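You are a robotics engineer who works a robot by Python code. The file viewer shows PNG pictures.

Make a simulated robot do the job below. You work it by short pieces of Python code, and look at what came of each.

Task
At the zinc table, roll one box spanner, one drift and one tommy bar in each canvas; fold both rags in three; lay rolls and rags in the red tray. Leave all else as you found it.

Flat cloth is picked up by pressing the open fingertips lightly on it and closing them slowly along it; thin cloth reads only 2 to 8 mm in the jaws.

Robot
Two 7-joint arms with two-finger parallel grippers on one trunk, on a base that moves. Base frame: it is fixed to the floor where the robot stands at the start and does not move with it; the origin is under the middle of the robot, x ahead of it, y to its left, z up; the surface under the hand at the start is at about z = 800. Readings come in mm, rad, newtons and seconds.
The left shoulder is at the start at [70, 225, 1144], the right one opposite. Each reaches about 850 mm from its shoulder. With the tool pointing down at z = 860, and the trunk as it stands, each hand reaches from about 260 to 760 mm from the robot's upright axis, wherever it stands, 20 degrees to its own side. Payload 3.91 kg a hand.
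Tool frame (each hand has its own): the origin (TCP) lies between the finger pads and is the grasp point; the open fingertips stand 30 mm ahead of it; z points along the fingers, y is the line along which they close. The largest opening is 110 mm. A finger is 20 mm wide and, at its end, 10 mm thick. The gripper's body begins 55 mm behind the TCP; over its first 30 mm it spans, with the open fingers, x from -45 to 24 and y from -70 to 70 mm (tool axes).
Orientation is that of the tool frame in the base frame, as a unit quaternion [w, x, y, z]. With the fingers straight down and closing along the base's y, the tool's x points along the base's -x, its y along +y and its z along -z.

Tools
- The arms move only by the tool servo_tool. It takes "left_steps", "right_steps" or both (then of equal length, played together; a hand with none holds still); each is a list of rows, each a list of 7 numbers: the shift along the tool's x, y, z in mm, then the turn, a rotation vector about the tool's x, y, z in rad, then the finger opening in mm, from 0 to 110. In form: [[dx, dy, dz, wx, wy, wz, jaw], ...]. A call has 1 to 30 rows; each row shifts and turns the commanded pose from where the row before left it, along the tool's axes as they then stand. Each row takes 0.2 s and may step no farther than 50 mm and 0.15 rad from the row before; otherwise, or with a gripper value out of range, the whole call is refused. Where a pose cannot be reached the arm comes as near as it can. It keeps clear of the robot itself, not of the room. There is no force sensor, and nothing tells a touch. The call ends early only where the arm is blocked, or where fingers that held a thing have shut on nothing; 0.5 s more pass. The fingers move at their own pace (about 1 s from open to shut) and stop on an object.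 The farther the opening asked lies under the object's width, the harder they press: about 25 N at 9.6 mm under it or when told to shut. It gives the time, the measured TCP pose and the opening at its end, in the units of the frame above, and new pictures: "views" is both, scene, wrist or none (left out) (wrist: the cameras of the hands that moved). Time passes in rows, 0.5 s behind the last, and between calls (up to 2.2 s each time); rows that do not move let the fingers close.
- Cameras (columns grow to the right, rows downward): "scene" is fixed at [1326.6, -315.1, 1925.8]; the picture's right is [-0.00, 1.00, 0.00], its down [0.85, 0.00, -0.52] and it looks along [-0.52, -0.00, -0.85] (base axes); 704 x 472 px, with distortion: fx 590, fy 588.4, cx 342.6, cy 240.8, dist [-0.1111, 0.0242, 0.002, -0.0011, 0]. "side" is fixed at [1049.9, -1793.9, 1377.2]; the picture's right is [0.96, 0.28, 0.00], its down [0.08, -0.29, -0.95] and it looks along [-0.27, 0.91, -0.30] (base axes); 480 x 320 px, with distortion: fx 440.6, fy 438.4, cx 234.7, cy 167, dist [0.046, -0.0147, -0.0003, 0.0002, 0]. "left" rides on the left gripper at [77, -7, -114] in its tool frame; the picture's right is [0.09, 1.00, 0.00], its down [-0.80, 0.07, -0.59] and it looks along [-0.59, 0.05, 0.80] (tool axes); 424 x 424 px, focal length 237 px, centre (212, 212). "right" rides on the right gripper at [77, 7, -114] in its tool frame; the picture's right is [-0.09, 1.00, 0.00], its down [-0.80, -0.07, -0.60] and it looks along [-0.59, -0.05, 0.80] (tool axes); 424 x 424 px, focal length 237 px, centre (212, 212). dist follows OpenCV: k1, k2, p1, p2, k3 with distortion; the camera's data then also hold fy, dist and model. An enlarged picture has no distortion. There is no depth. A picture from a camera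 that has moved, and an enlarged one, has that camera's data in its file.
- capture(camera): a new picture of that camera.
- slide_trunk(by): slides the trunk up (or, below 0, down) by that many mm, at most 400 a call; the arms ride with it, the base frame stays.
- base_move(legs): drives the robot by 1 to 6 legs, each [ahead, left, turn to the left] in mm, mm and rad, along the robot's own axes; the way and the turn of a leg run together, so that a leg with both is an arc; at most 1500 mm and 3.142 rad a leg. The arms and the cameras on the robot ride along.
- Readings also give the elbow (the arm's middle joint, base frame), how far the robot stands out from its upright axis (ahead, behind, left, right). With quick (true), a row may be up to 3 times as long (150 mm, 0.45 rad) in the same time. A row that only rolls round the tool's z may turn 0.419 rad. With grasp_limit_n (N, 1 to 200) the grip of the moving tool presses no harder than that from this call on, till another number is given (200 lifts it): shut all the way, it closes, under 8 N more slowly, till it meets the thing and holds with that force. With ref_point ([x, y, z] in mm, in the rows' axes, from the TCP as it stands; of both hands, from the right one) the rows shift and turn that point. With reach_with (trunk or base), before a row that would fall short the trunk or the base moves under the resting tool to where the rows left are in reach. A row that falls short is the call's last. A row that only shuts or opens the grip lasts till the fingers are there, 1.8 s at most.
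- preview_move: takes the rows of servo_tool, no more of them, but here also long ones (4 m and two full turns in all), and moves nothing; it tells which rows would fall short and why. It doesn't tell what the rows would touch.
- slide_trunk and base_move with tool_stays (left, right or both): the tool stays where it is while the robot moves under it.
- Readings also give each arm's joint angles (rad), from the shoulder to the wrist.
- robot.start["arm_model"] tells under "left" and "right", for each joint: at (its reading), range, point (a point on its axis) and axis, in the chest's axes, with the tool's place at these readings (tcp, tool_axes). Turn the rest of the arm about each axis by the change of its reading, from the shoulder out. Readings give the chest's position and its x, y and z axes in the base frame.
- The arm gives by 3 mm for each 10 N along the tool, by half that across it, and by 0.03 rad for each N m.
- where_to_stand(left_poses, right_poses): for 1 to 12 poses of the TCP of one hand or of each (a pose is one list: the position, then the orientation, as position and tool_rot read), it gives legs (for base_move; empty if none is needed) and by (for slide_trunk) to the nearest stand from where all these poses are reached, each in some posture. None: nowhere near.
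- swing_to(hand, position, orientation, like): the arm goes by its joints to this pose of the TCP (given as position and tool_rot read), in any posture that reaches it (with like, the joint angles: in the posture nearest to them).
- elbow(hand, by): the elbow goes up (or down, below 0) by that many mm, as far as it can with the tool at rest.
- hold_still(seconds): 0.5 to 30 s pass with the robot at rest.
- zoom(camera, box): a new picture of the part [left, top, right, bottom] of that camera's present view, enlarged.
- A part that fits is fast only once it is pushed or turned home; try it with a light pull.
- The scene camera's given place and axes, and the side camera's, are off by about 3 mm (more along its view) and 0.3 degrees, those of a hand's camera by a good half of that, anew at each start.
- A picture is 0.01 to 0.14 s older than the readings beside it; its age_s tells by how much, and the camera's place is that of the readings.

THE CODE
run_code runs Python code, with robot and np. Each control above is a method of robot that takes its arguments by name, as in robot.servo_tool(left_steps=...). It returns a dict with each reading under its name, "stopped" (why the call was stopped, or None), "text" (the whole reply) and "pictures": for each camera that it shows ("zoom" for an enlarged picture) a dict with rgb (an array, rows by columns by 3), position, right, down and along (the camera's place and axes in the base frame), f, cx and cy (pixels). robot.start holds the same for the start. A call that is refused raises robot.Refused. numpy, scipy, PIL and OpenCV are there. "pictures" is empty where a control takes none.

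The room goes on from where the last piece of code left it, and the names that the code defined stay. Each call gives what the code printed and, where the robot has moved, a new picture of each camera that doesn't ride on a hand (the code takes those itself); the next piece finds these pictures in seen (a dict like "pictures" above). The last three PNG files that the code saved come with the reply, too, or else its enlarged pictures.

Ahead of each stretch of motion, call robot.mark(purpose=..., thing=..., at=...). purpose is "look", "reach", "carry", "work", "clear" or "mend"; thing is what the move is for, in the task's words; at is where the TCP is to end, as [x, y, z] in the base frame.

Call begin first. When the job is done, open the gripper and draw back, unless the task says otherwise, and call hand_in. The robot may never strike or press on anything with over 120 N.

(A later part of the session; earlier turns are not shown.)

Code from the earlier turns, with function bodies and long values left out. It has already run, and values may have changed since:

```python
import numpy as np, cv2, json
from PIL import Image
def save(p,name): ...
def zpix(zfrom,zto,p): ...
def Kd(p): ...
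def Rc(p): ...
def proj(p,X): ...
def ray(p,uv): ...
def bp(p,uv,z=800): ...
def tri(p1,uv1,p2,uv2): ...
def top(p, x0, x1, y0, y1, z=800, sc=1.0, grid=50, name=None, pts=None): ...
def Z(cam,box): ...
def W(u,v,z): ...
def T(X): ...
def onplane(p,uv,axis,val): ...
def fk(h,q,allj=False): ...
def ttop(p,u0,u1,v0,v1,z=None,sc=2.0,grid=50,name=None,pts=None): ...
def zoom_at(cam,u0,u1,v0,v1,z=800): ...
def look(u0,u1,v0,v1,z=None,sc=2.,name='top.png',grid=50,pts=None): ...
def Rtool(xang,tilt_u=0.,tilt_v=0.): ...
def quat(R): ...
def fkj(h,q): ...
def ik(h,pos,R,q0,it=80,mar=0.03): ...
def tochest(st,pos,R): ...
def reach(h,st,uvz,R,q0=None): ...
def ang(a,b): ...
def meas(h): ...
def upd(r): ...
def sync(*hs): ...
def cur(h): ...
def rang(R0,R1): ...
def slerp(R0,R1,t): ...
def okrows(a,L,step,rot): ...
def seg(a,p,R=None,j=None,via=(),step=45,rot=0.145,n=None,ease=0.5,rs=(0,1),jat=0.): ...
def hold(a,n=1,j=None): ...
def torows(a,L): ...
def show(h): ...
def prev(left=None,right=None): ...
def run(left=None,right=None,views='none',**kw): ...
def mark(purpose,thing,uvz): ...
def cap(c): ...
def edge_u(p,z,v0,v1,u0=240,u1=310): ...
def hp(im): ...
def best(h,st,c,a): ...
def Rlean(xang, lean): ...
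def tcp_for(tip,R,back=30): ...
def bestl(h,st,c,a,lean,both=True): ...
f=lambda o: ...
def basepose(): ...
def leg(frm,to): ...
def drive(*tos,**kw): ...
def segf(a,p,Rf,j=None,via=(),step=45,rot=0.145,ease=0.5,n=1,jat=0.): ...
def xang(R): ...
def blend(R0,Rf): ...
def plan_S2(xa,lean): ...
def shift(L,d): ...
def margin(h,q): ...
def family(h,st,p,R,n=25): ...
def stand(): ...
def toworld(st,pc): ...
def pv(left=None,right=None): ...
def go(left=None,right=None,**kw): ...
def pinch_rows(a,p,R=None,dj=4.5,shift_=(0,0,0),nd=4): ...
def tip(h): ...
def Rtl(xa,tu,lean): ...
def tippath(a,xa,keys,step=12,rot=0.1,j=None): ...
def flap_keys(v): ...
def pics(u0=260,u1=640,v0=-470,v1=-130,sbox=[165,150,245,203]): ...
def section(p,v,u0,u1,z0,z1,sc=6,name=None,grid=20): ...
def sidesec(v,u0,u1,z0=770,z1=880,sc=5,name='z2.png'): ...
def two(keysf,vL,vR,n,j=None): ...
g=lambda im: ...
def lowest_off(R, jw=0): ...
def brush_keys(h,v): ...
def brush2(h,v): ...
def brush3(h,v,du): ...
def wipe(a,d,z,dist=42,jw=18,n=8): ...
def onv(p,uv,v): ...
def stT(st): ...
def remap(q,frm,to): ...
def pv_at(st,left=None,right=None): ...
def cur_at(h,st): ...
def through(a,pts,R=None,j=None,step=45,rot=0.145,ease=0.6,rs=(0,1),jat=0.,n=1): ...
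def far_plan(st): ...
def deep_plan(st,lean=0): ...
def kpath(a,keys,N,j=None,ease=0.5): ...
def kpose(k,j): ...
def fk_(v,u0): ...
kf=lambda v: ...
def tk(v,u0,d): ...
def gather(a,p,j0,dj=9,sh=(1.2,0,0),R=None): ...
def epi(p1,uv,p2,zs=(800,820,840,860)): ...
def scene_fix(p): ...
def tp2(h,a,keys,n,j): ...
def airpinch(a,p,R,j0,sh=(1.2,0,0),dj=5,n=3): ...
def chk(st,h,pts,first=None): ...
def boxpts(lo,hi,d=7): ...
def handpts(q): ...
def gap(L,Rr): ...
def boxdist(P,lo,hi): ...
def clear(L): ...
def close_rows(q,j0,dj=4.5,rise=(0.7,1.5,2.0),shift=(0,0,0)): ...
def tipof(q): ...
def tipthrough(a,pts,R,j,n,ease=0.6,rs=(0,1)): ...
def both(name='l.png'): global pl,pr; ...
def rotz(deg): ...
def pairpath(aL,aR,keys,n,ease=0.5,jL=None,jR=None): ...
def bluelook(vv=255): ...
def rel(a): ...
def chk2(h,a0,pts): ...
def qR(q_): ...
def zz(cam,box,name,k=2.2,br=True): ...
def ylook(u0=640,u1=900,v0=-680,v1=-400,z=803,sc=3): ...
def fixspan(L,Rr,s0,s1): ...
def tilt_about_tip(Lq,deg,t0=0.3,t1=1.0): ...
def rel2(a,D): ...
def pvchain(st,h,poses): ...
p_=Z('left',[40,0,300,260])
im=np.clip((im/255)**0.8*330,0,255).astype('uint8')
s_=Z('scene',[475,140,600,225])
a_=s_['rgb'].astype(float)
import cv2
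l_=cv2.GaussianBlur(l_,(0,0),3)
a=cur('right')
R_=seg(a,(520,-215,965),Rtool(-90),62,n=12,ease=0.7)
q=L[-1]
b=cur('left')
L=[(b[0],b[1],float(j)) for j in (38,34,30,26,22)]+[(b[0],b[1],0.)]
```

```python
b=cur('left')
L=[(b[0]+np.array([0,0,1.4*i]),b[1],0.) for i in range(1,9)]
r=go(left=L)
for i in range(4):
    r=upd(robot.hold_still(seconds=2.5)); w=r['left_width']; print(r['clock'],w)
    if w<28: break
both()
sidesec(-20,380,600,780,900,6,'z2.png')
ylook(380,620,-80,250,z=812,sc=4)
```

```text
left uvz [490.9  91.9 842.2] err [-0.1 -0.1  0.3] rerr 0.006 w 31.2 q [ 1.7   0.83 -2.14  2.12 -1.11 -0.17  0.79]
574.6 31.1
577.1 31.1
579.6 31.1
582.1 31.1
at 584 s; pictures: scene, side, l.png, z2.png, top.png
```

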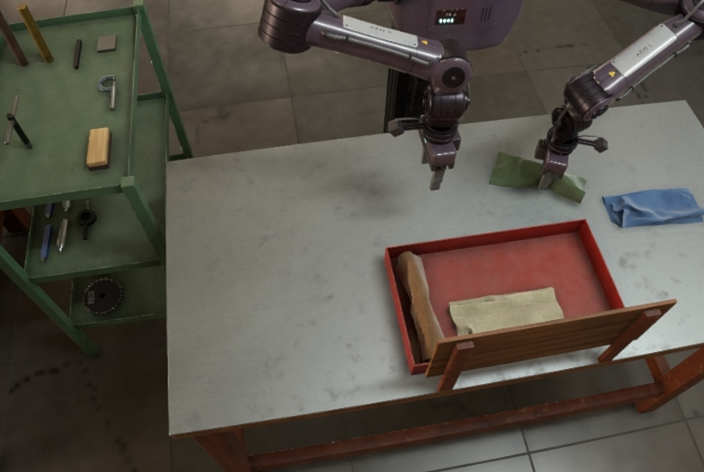

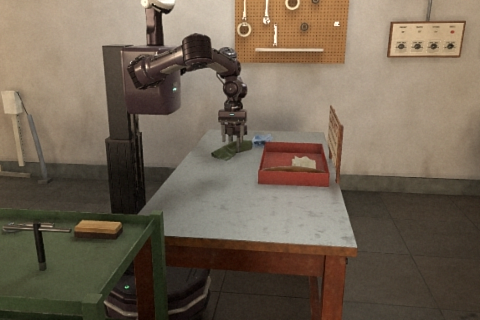

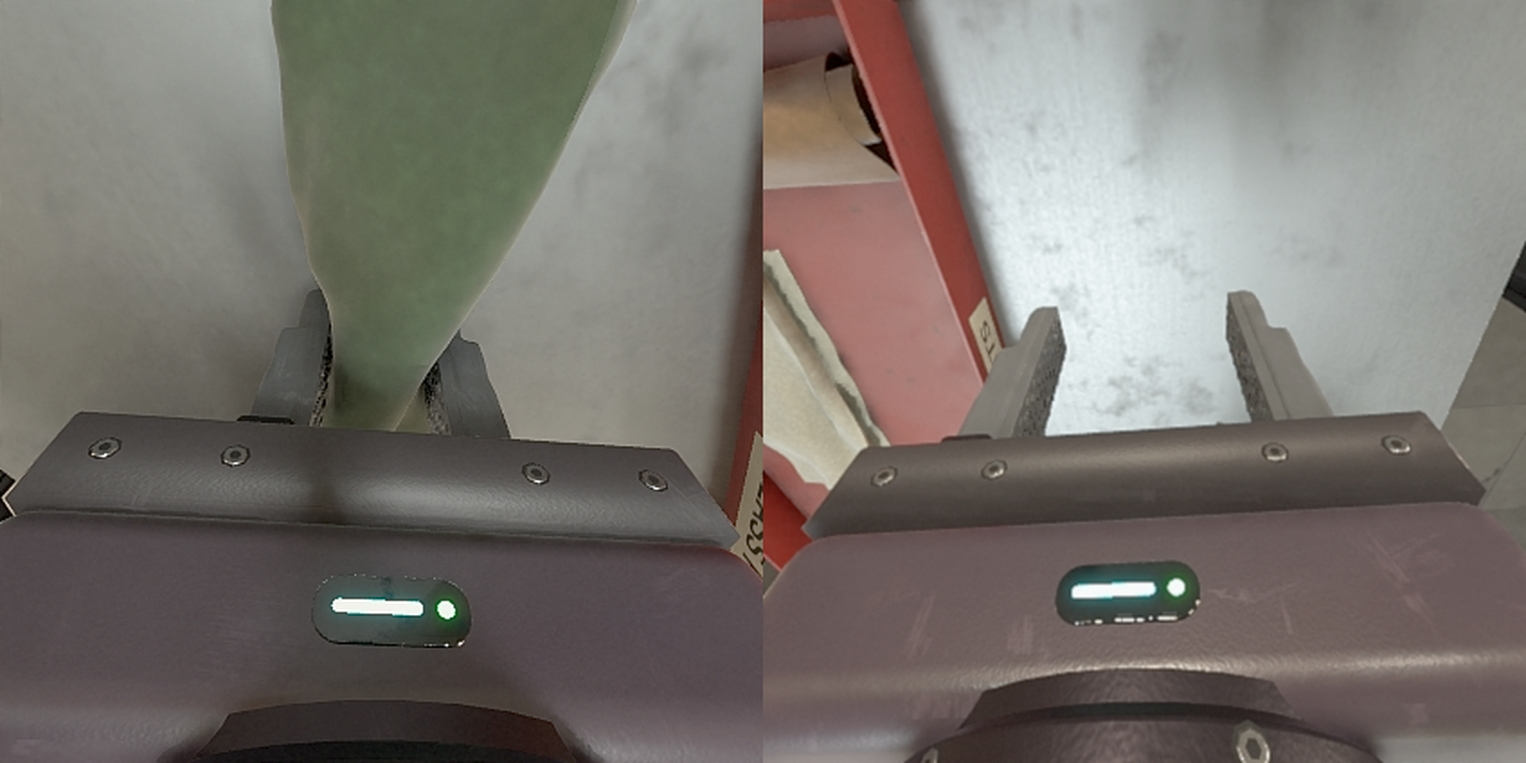

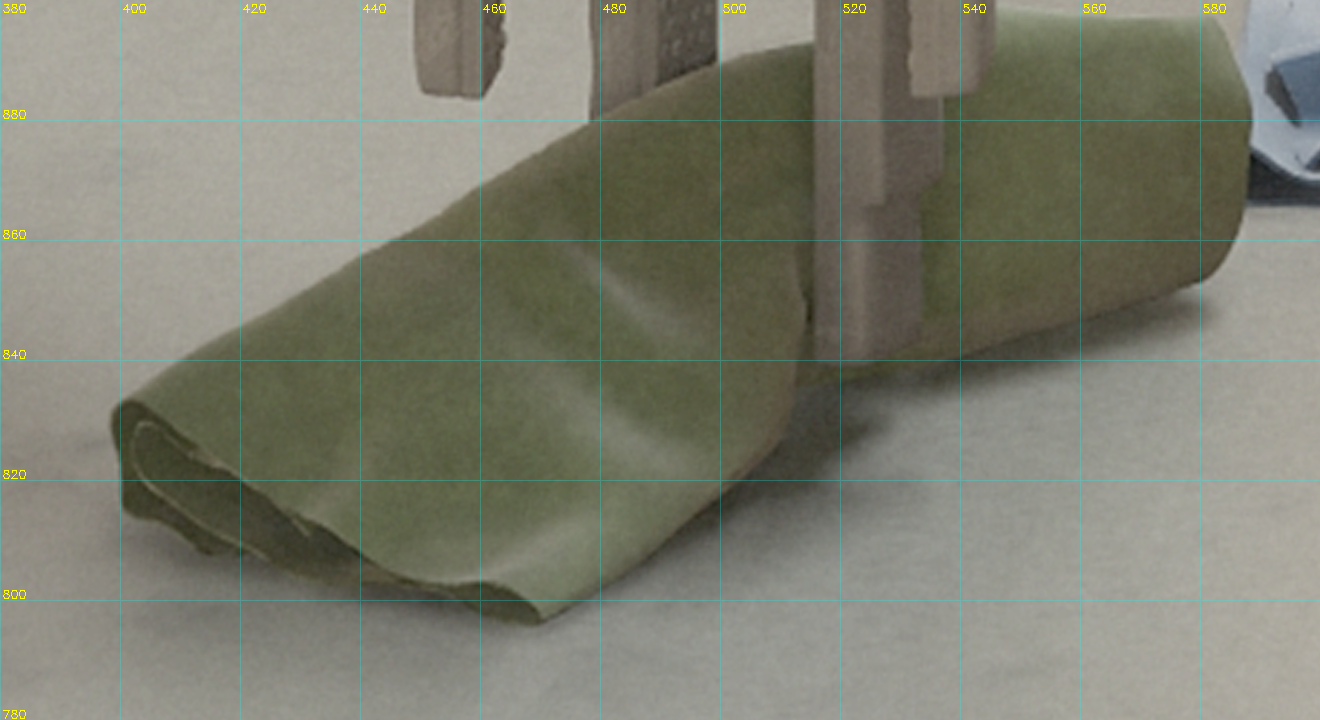

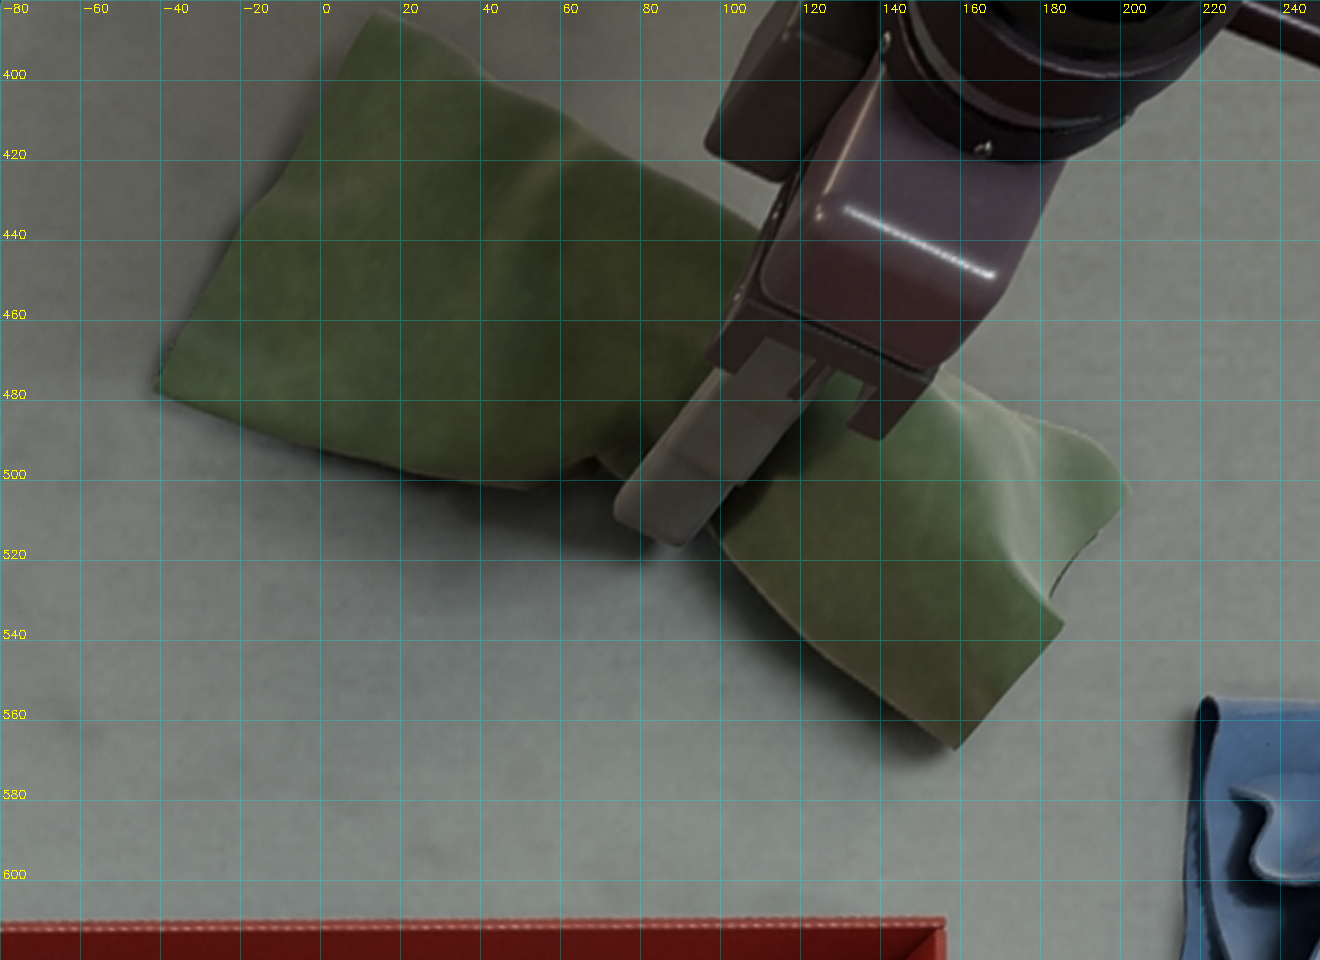

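```python
b=cur('left')
L=[(b[0]+np.array([0,0,1.5*i]),b[1],0.) for i in range(1,10)]
r=go(left=L)
both()
sidesec(-20,380,600,780,920,6,'z2.png')
ylook(380,620,-80,250,z=812,sc=4)
```

```text
left uvz [491.   92.7 855.7] err [-0.   0.7  0.3] rerr 0.006 w 31.1 q [ 1.73  0.85 -2.12  2.15 -1.14 -0.14  0.8 ]
at 590 s; pictures: scene, side, l.png, z2.png, top.png
```

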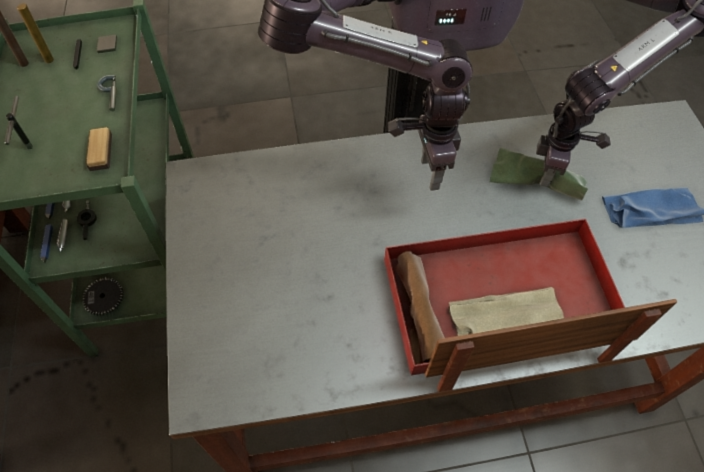

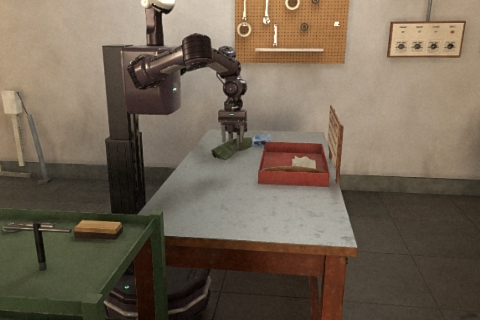

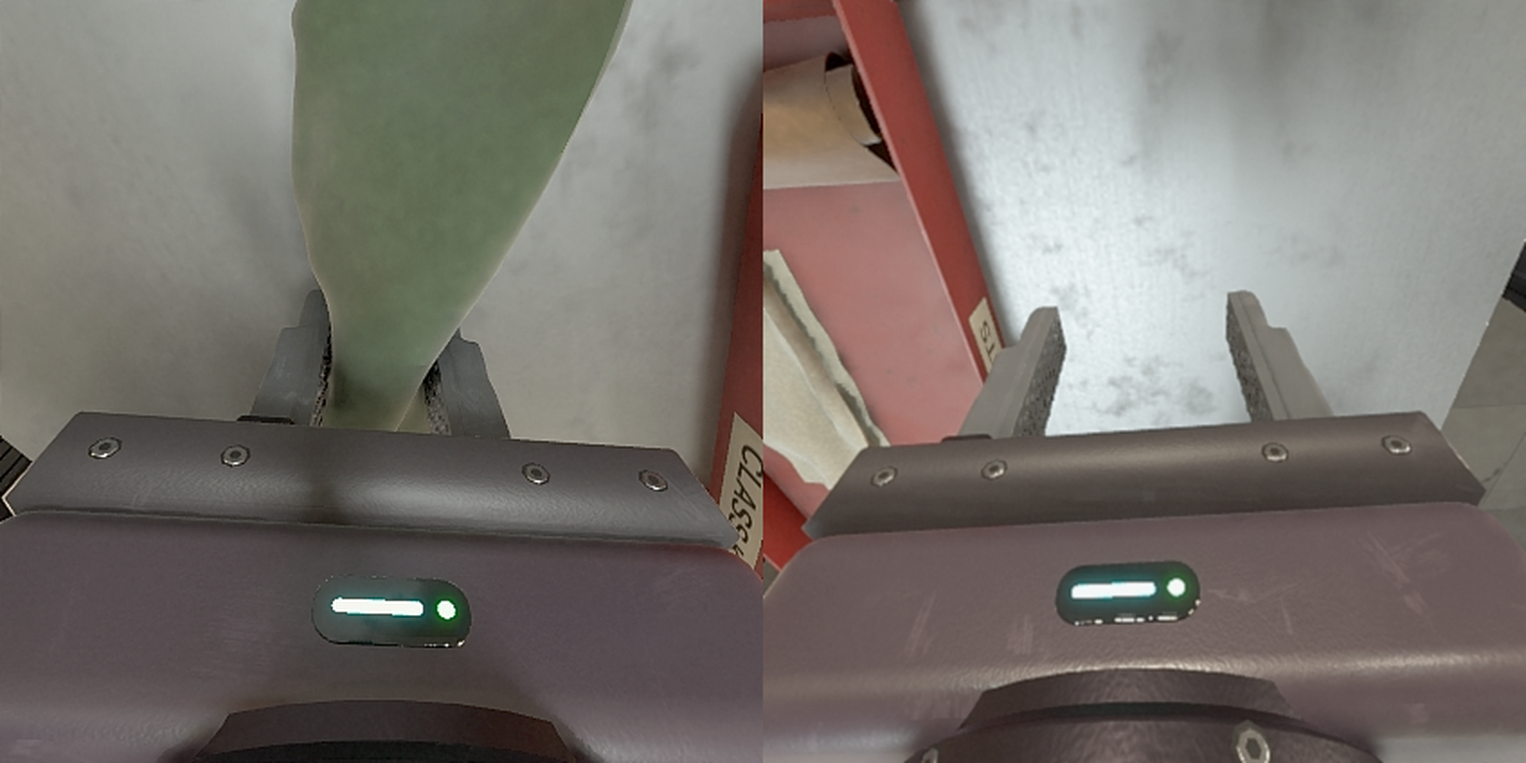

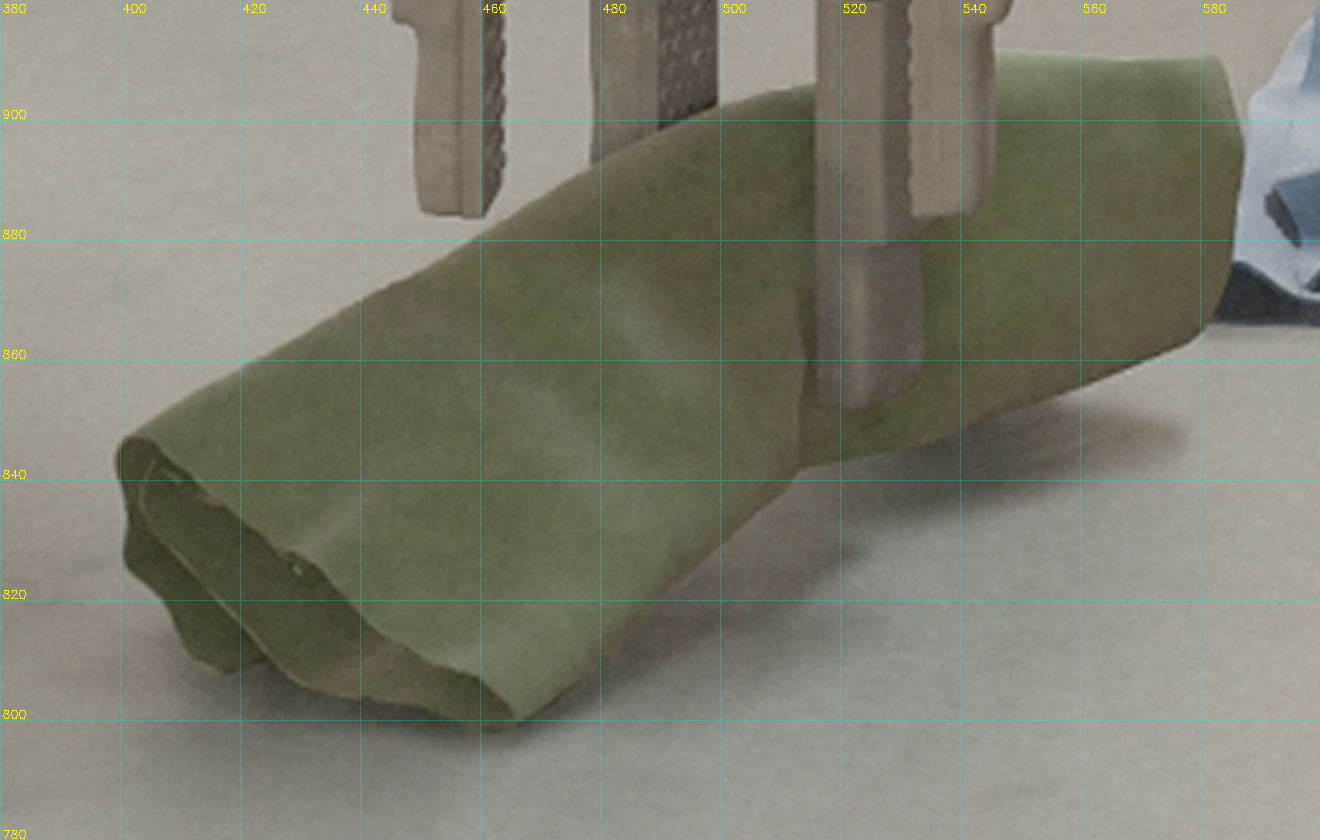

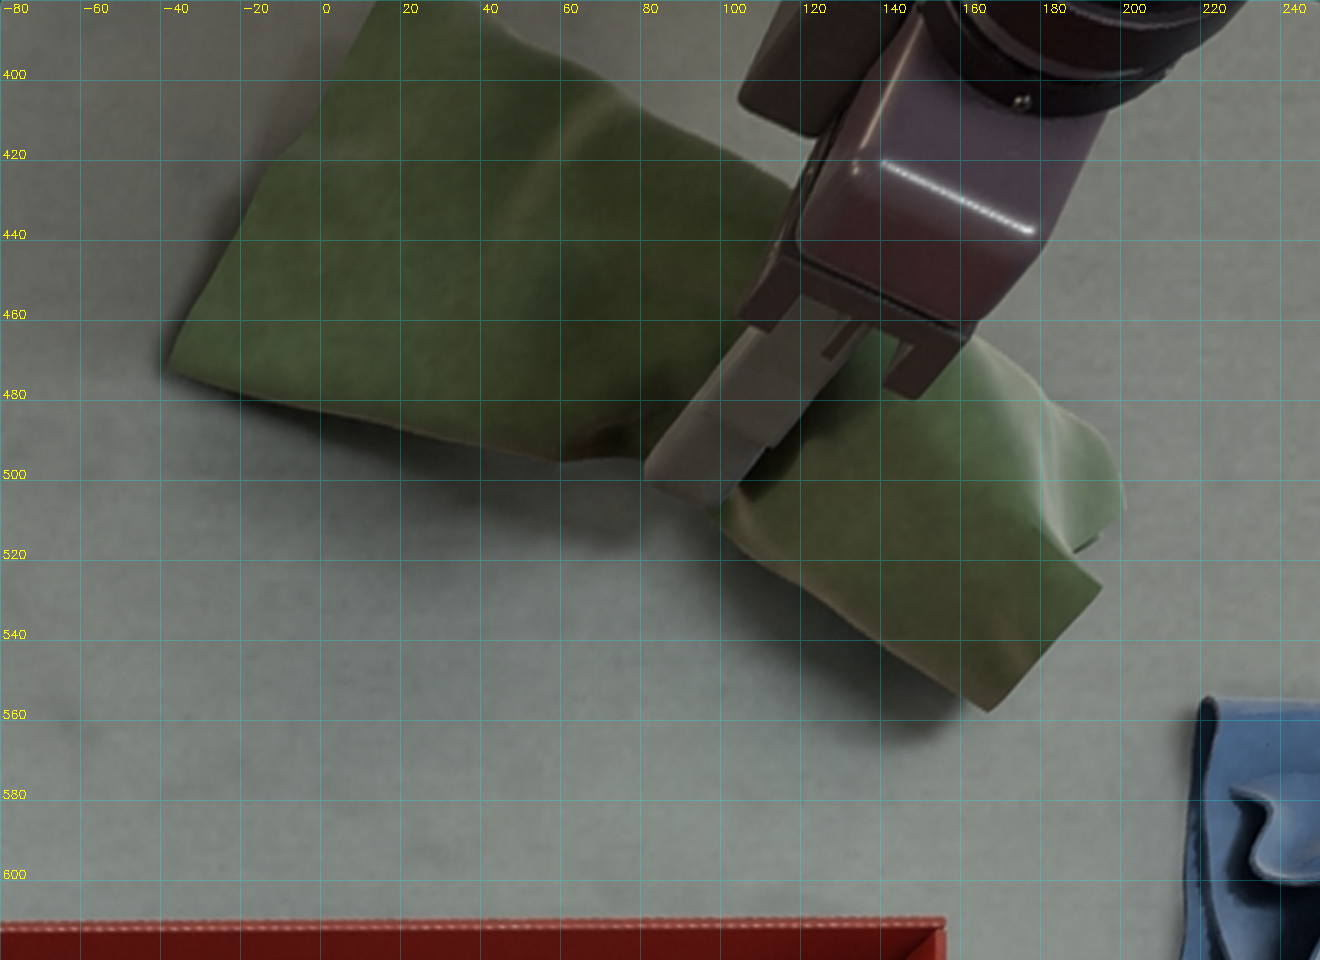

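```python
import linecache,re
ks=sorted([k for k in linecache.cache if re.fullmatch(r'code\d+',k)],key=lambda k:int(k[4:]))
print(len(ks))
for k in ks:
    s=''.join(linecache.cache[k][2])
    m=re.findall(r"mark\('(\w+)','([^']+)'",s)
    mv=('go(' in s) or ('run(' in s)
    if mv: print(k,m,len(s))
```

```text
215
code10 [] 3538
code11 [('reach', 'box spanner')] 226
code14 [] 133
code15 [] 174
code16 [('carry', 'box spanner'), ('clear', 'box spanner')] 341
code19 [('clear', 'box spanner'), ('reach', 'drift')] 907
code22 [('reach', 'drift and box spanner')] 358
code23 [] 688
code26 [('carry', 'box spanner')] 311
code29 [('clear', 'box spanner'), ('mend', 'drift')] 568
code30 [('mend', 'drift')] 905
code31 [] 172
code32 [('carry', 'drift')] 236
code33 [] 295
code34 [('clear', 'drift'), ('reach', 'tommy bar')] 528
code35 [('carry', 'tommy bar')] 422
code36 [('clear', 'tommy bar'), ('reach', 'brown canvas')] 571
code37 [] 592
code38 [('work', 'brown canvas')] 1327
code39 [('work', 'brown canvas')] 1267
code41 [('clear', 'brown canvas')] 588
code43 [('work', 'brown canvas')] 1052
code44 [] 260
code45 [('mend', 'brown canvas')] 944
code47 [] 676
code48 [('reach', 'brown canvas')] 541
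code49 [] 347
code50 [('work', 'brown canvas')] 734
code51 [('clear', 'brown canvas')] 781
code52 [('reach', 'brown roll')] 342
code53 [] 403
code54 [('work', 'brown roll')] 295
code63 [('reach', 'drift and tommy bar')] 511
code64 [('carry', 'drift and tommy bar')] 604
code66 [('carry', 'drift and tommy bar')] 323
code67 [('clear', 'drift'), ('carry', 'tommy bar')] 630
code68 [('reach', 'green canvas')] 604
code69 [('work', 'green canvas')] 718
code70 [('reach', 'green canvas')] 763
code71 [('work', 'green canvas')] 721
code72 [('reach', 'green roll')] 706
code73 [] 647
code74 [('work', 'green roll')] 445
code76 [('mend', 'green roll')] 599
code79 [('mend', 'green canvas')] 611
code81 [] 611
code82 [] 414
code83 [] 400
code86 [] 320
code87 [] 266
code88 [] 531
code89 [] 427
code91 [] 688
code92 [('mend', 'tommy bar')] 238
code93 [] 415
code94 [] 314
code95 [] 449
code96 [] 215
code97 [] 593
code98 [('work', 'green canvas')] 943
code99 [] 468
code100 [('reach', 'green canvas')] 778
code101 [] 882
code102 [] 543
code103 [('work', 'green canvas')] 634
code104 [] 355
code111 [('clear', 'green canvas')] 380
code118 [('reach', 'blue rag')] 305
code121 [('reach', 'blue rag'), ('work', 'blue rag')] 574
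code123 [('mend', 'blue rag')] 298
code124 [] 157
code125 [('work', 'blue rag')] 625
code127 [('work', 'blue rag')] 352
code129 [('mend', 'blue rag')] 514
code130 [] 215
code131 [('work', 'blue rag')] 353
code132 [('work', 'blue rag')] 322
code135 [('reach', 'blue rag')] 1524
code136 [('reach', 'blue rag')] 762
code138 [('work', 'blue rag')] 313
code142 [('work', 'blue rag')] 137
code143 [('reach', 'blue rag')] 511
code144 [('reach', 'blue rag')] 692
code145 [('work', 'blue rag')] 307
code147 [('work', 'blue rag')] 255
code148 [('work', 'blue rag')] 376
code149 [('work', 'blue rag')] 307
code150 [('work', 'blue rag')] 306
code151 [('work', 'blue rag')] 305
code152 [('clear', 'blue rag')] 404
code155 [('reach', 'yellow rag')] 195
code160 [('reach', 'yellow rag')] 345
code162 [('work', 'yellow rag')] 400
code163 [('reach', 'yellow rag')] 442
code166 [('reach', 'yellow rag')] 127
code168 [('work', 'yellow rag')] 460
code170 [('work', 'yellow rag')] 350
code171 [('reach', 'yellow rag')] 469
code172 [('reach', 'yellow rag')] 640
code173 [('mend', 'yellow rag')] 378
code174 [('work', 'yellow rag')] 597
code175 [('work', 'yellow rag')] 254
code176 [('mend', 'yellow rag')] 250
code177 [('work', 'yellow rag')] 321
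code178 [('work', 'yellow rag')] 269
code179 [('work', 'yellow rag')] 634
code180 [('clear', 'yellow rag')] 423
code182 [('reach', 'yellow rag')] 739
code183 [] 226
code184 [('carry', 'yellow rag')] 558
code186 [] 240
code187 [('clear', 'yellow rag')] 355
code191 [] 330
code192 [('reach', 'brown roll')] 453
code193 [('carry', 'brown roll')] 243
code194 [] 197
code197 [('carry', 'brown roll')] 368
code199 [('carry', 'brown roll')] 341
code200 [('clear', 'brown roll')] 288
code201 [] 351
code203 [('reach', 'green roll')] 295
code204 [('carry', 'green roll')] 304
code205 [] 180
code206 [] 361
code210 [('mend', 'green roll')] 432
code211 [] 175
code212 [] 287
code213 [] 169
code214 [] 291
at 590 s; pictures: none, as the robot has not moved
```

```python
b=cur('left')
mark('mend','green roll',(505,76,833))
L=through(b,[(482,87,866),(465,78,873)],Rtool(90),0,n=14,ease=0.8)
r=go(left=L)
sidesec(-50,380,560,780,920,6.5,'z2.png')
both()
zz('scene',[470,110,610,210],'z1.png',k=1.8)
```

```text
left uvz [465.3  77.8 872.7] err [ 0.3 -0.2 -0.3] rerr 0.002 w 30.9 q [ 1.74  0.83 -2.07  2.25 -1.21 -0.14  1.36]
at 594 s; pictures: scene, side, z2.png, l.png, z1.png
```

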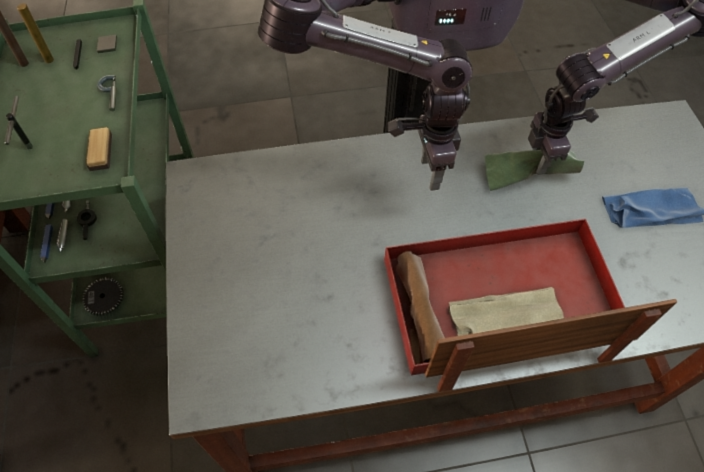

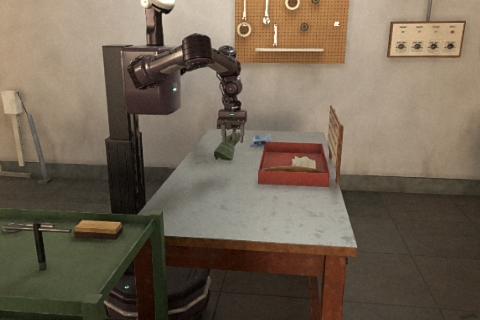

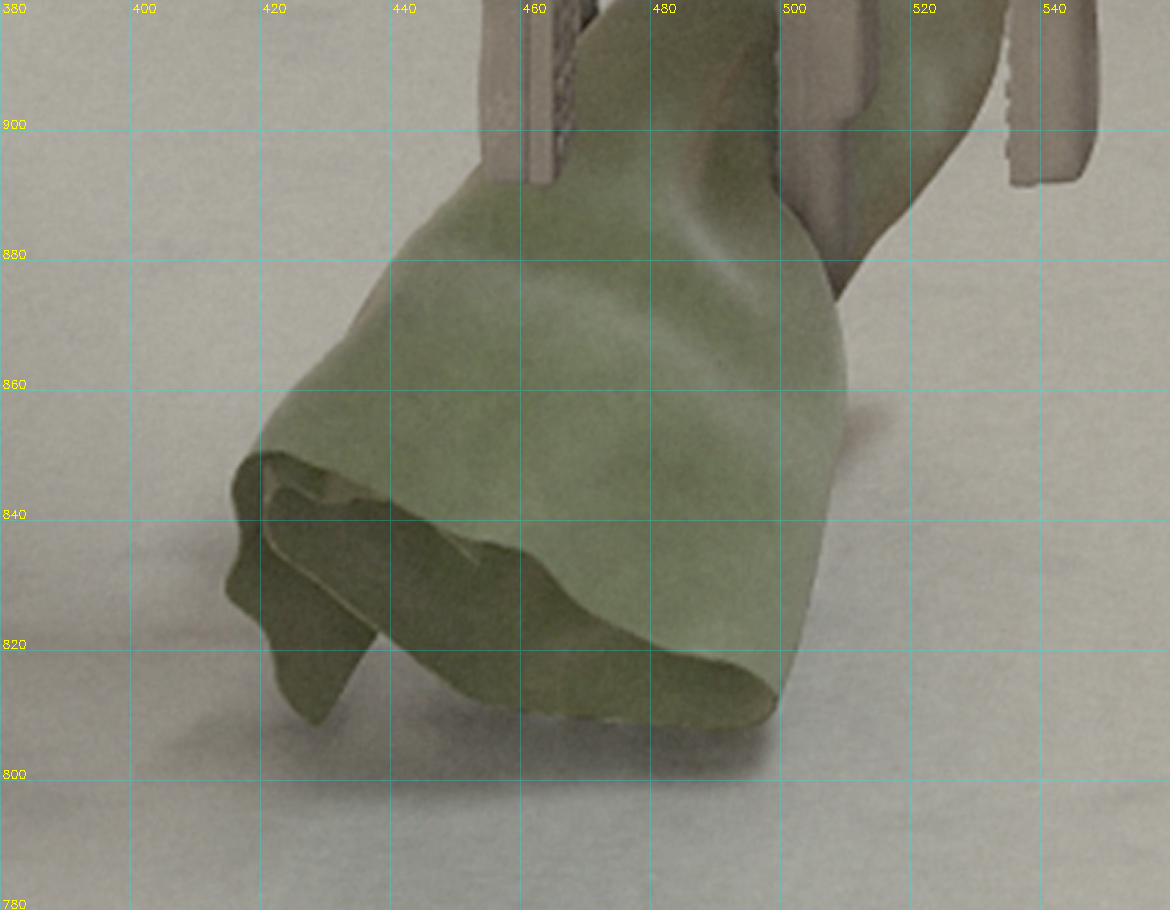

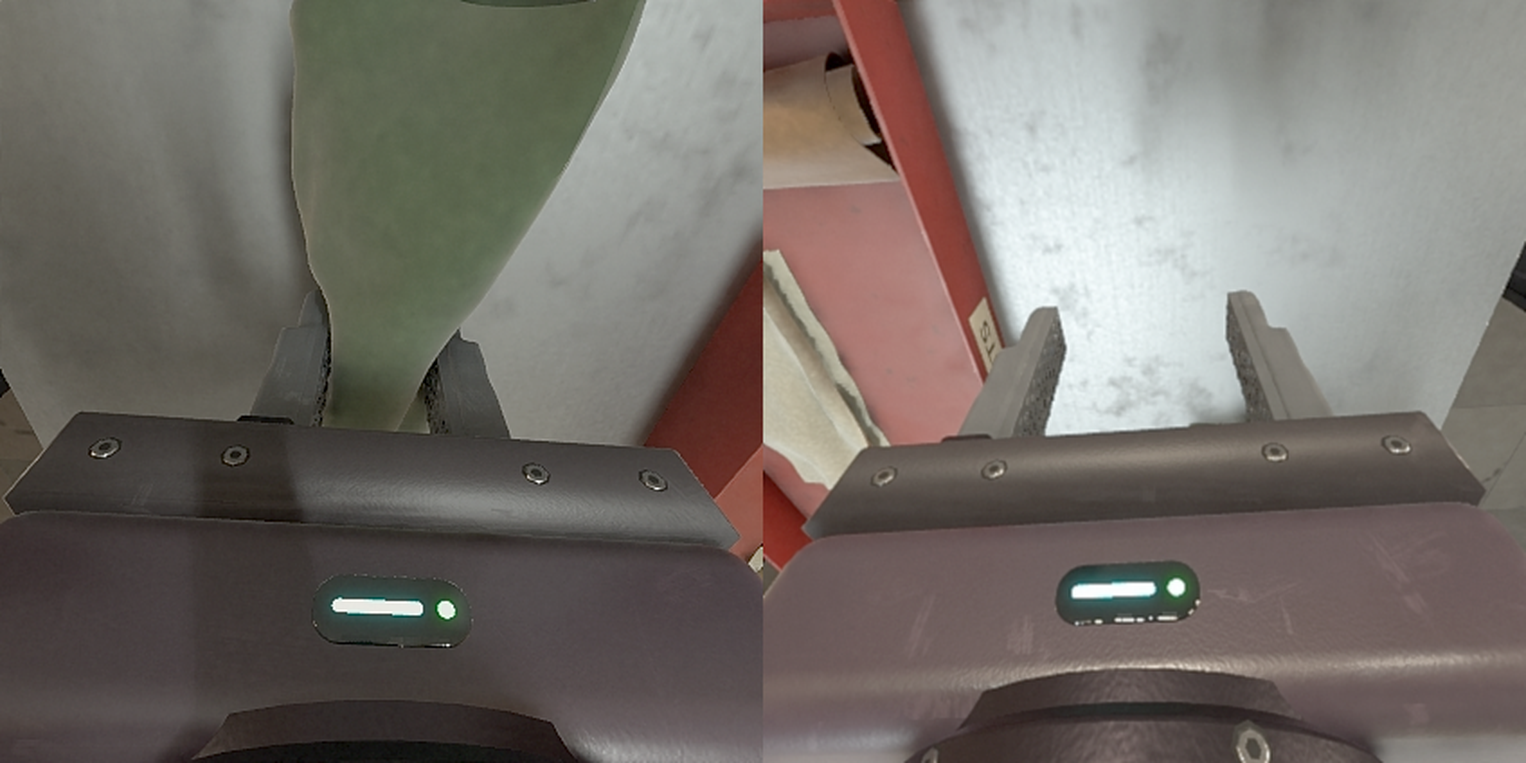

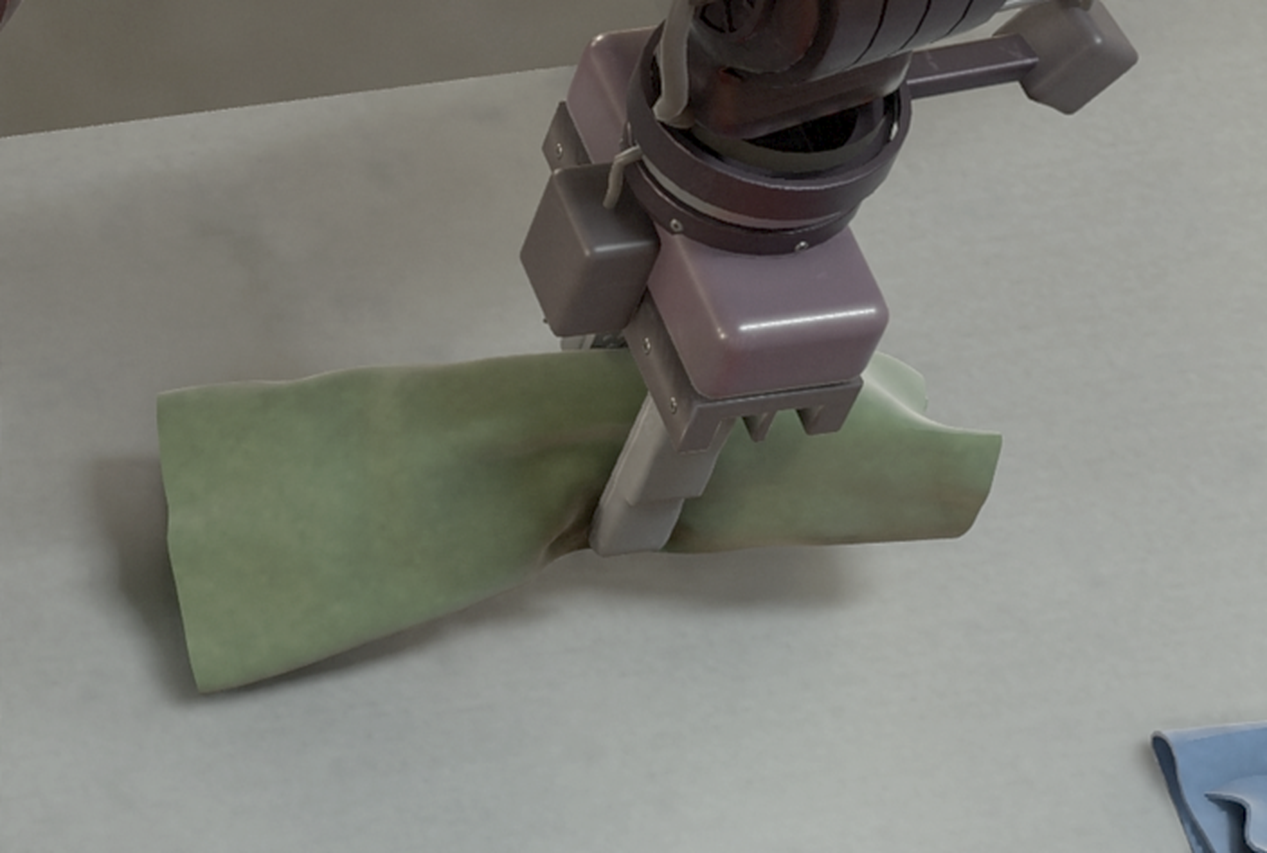

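```python
b=cur('left'); t=tipof(b)
L=tipthrough(b,[(472,78,838),(492,78,830)],Rtool(90,14),0,9,ease=0.6,rs=(0,0.6))
print(okrows(b,L,20,0.14))
r=go(left=L)
sidesec(-50,380,560,780,920,6.5,'z2.png')
both()
```

```text
True
left uvz [484.8  78.3 859. ] err [ 0.   0.3 -0.1] rerr 0.003 w 30.7 q [ 1.68  0.86 -2.12  2.3  -1.12 -0.48  1.35]
at 599 s; pictures: scene, side, z2.png, l.png
```

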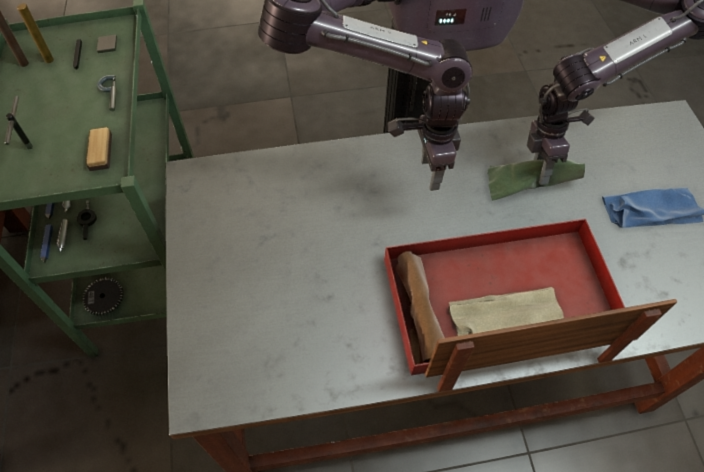

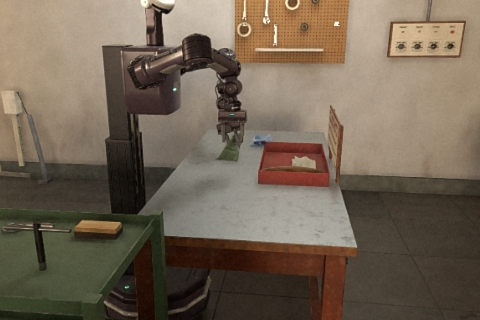

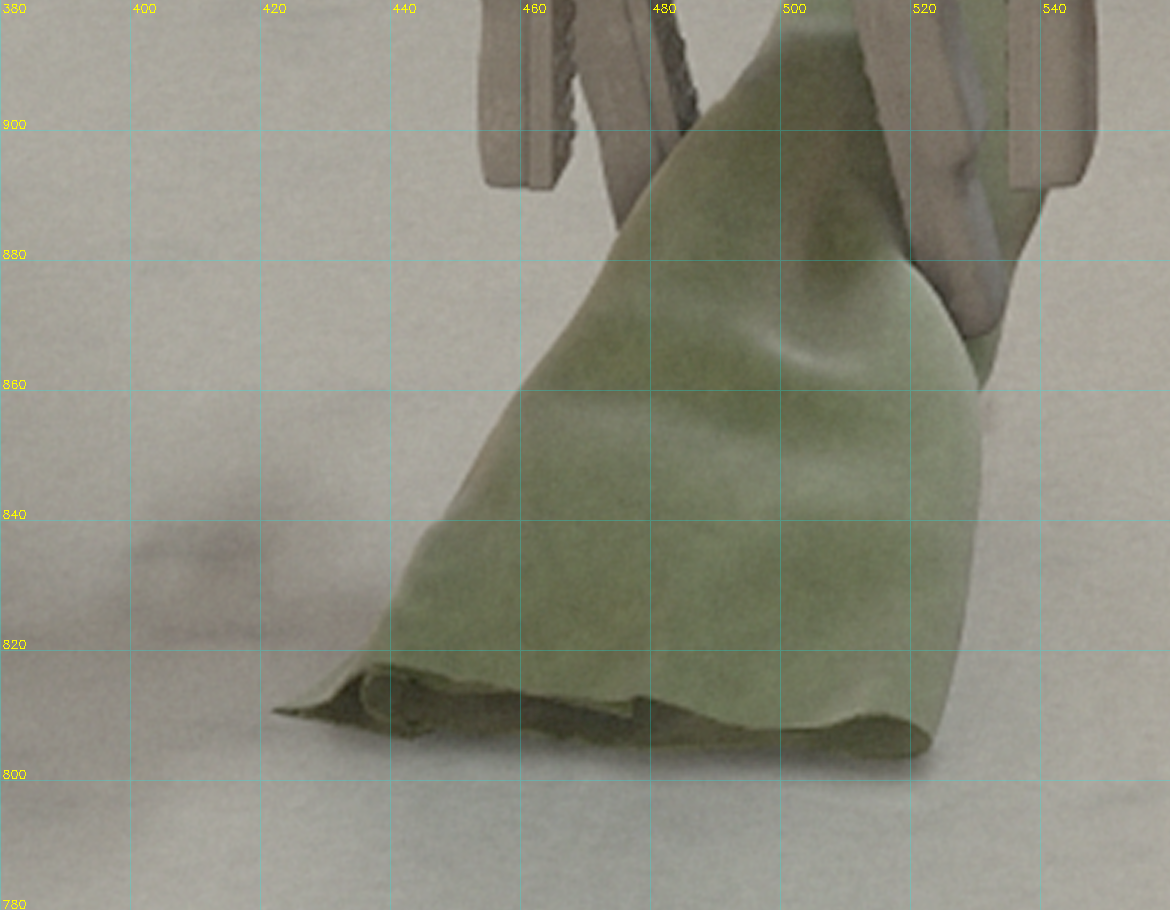

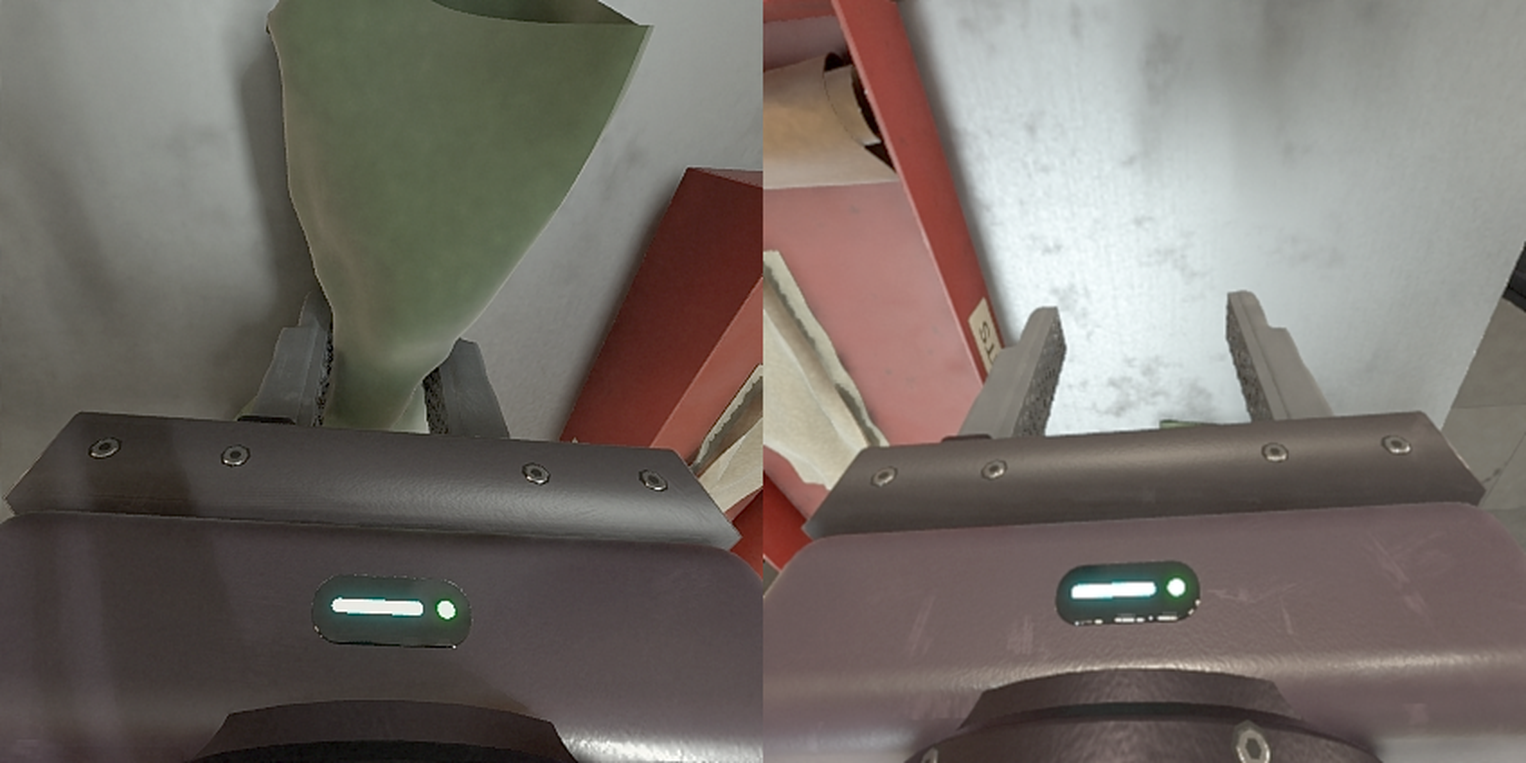

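```python
b=cur('left')
L=tipthrough(b,[(504,77,819),(518,76,809),(526,75,803)],Rtool(90,0),0,11,ease=0.6,rs=(0.3,1))
print(okrows(b,L,20,0.14))
r=go(left=L)
sidesec(-50,420,600,780,920,6.5,'z2.png')
both()
ylook(400,620,-90,240,z=812,sc=4)
```

```text
True
left uvz [525.6  75.  833.6] err [-0.4  0.   0.6] rerr 0.008 w 29.9 q [ 1.65  0.74 -2.08  1.98 -1.12 -0.13  1.2 ]
at 601 s; pictures: scene, side, z2.png, l.png, top.png
```

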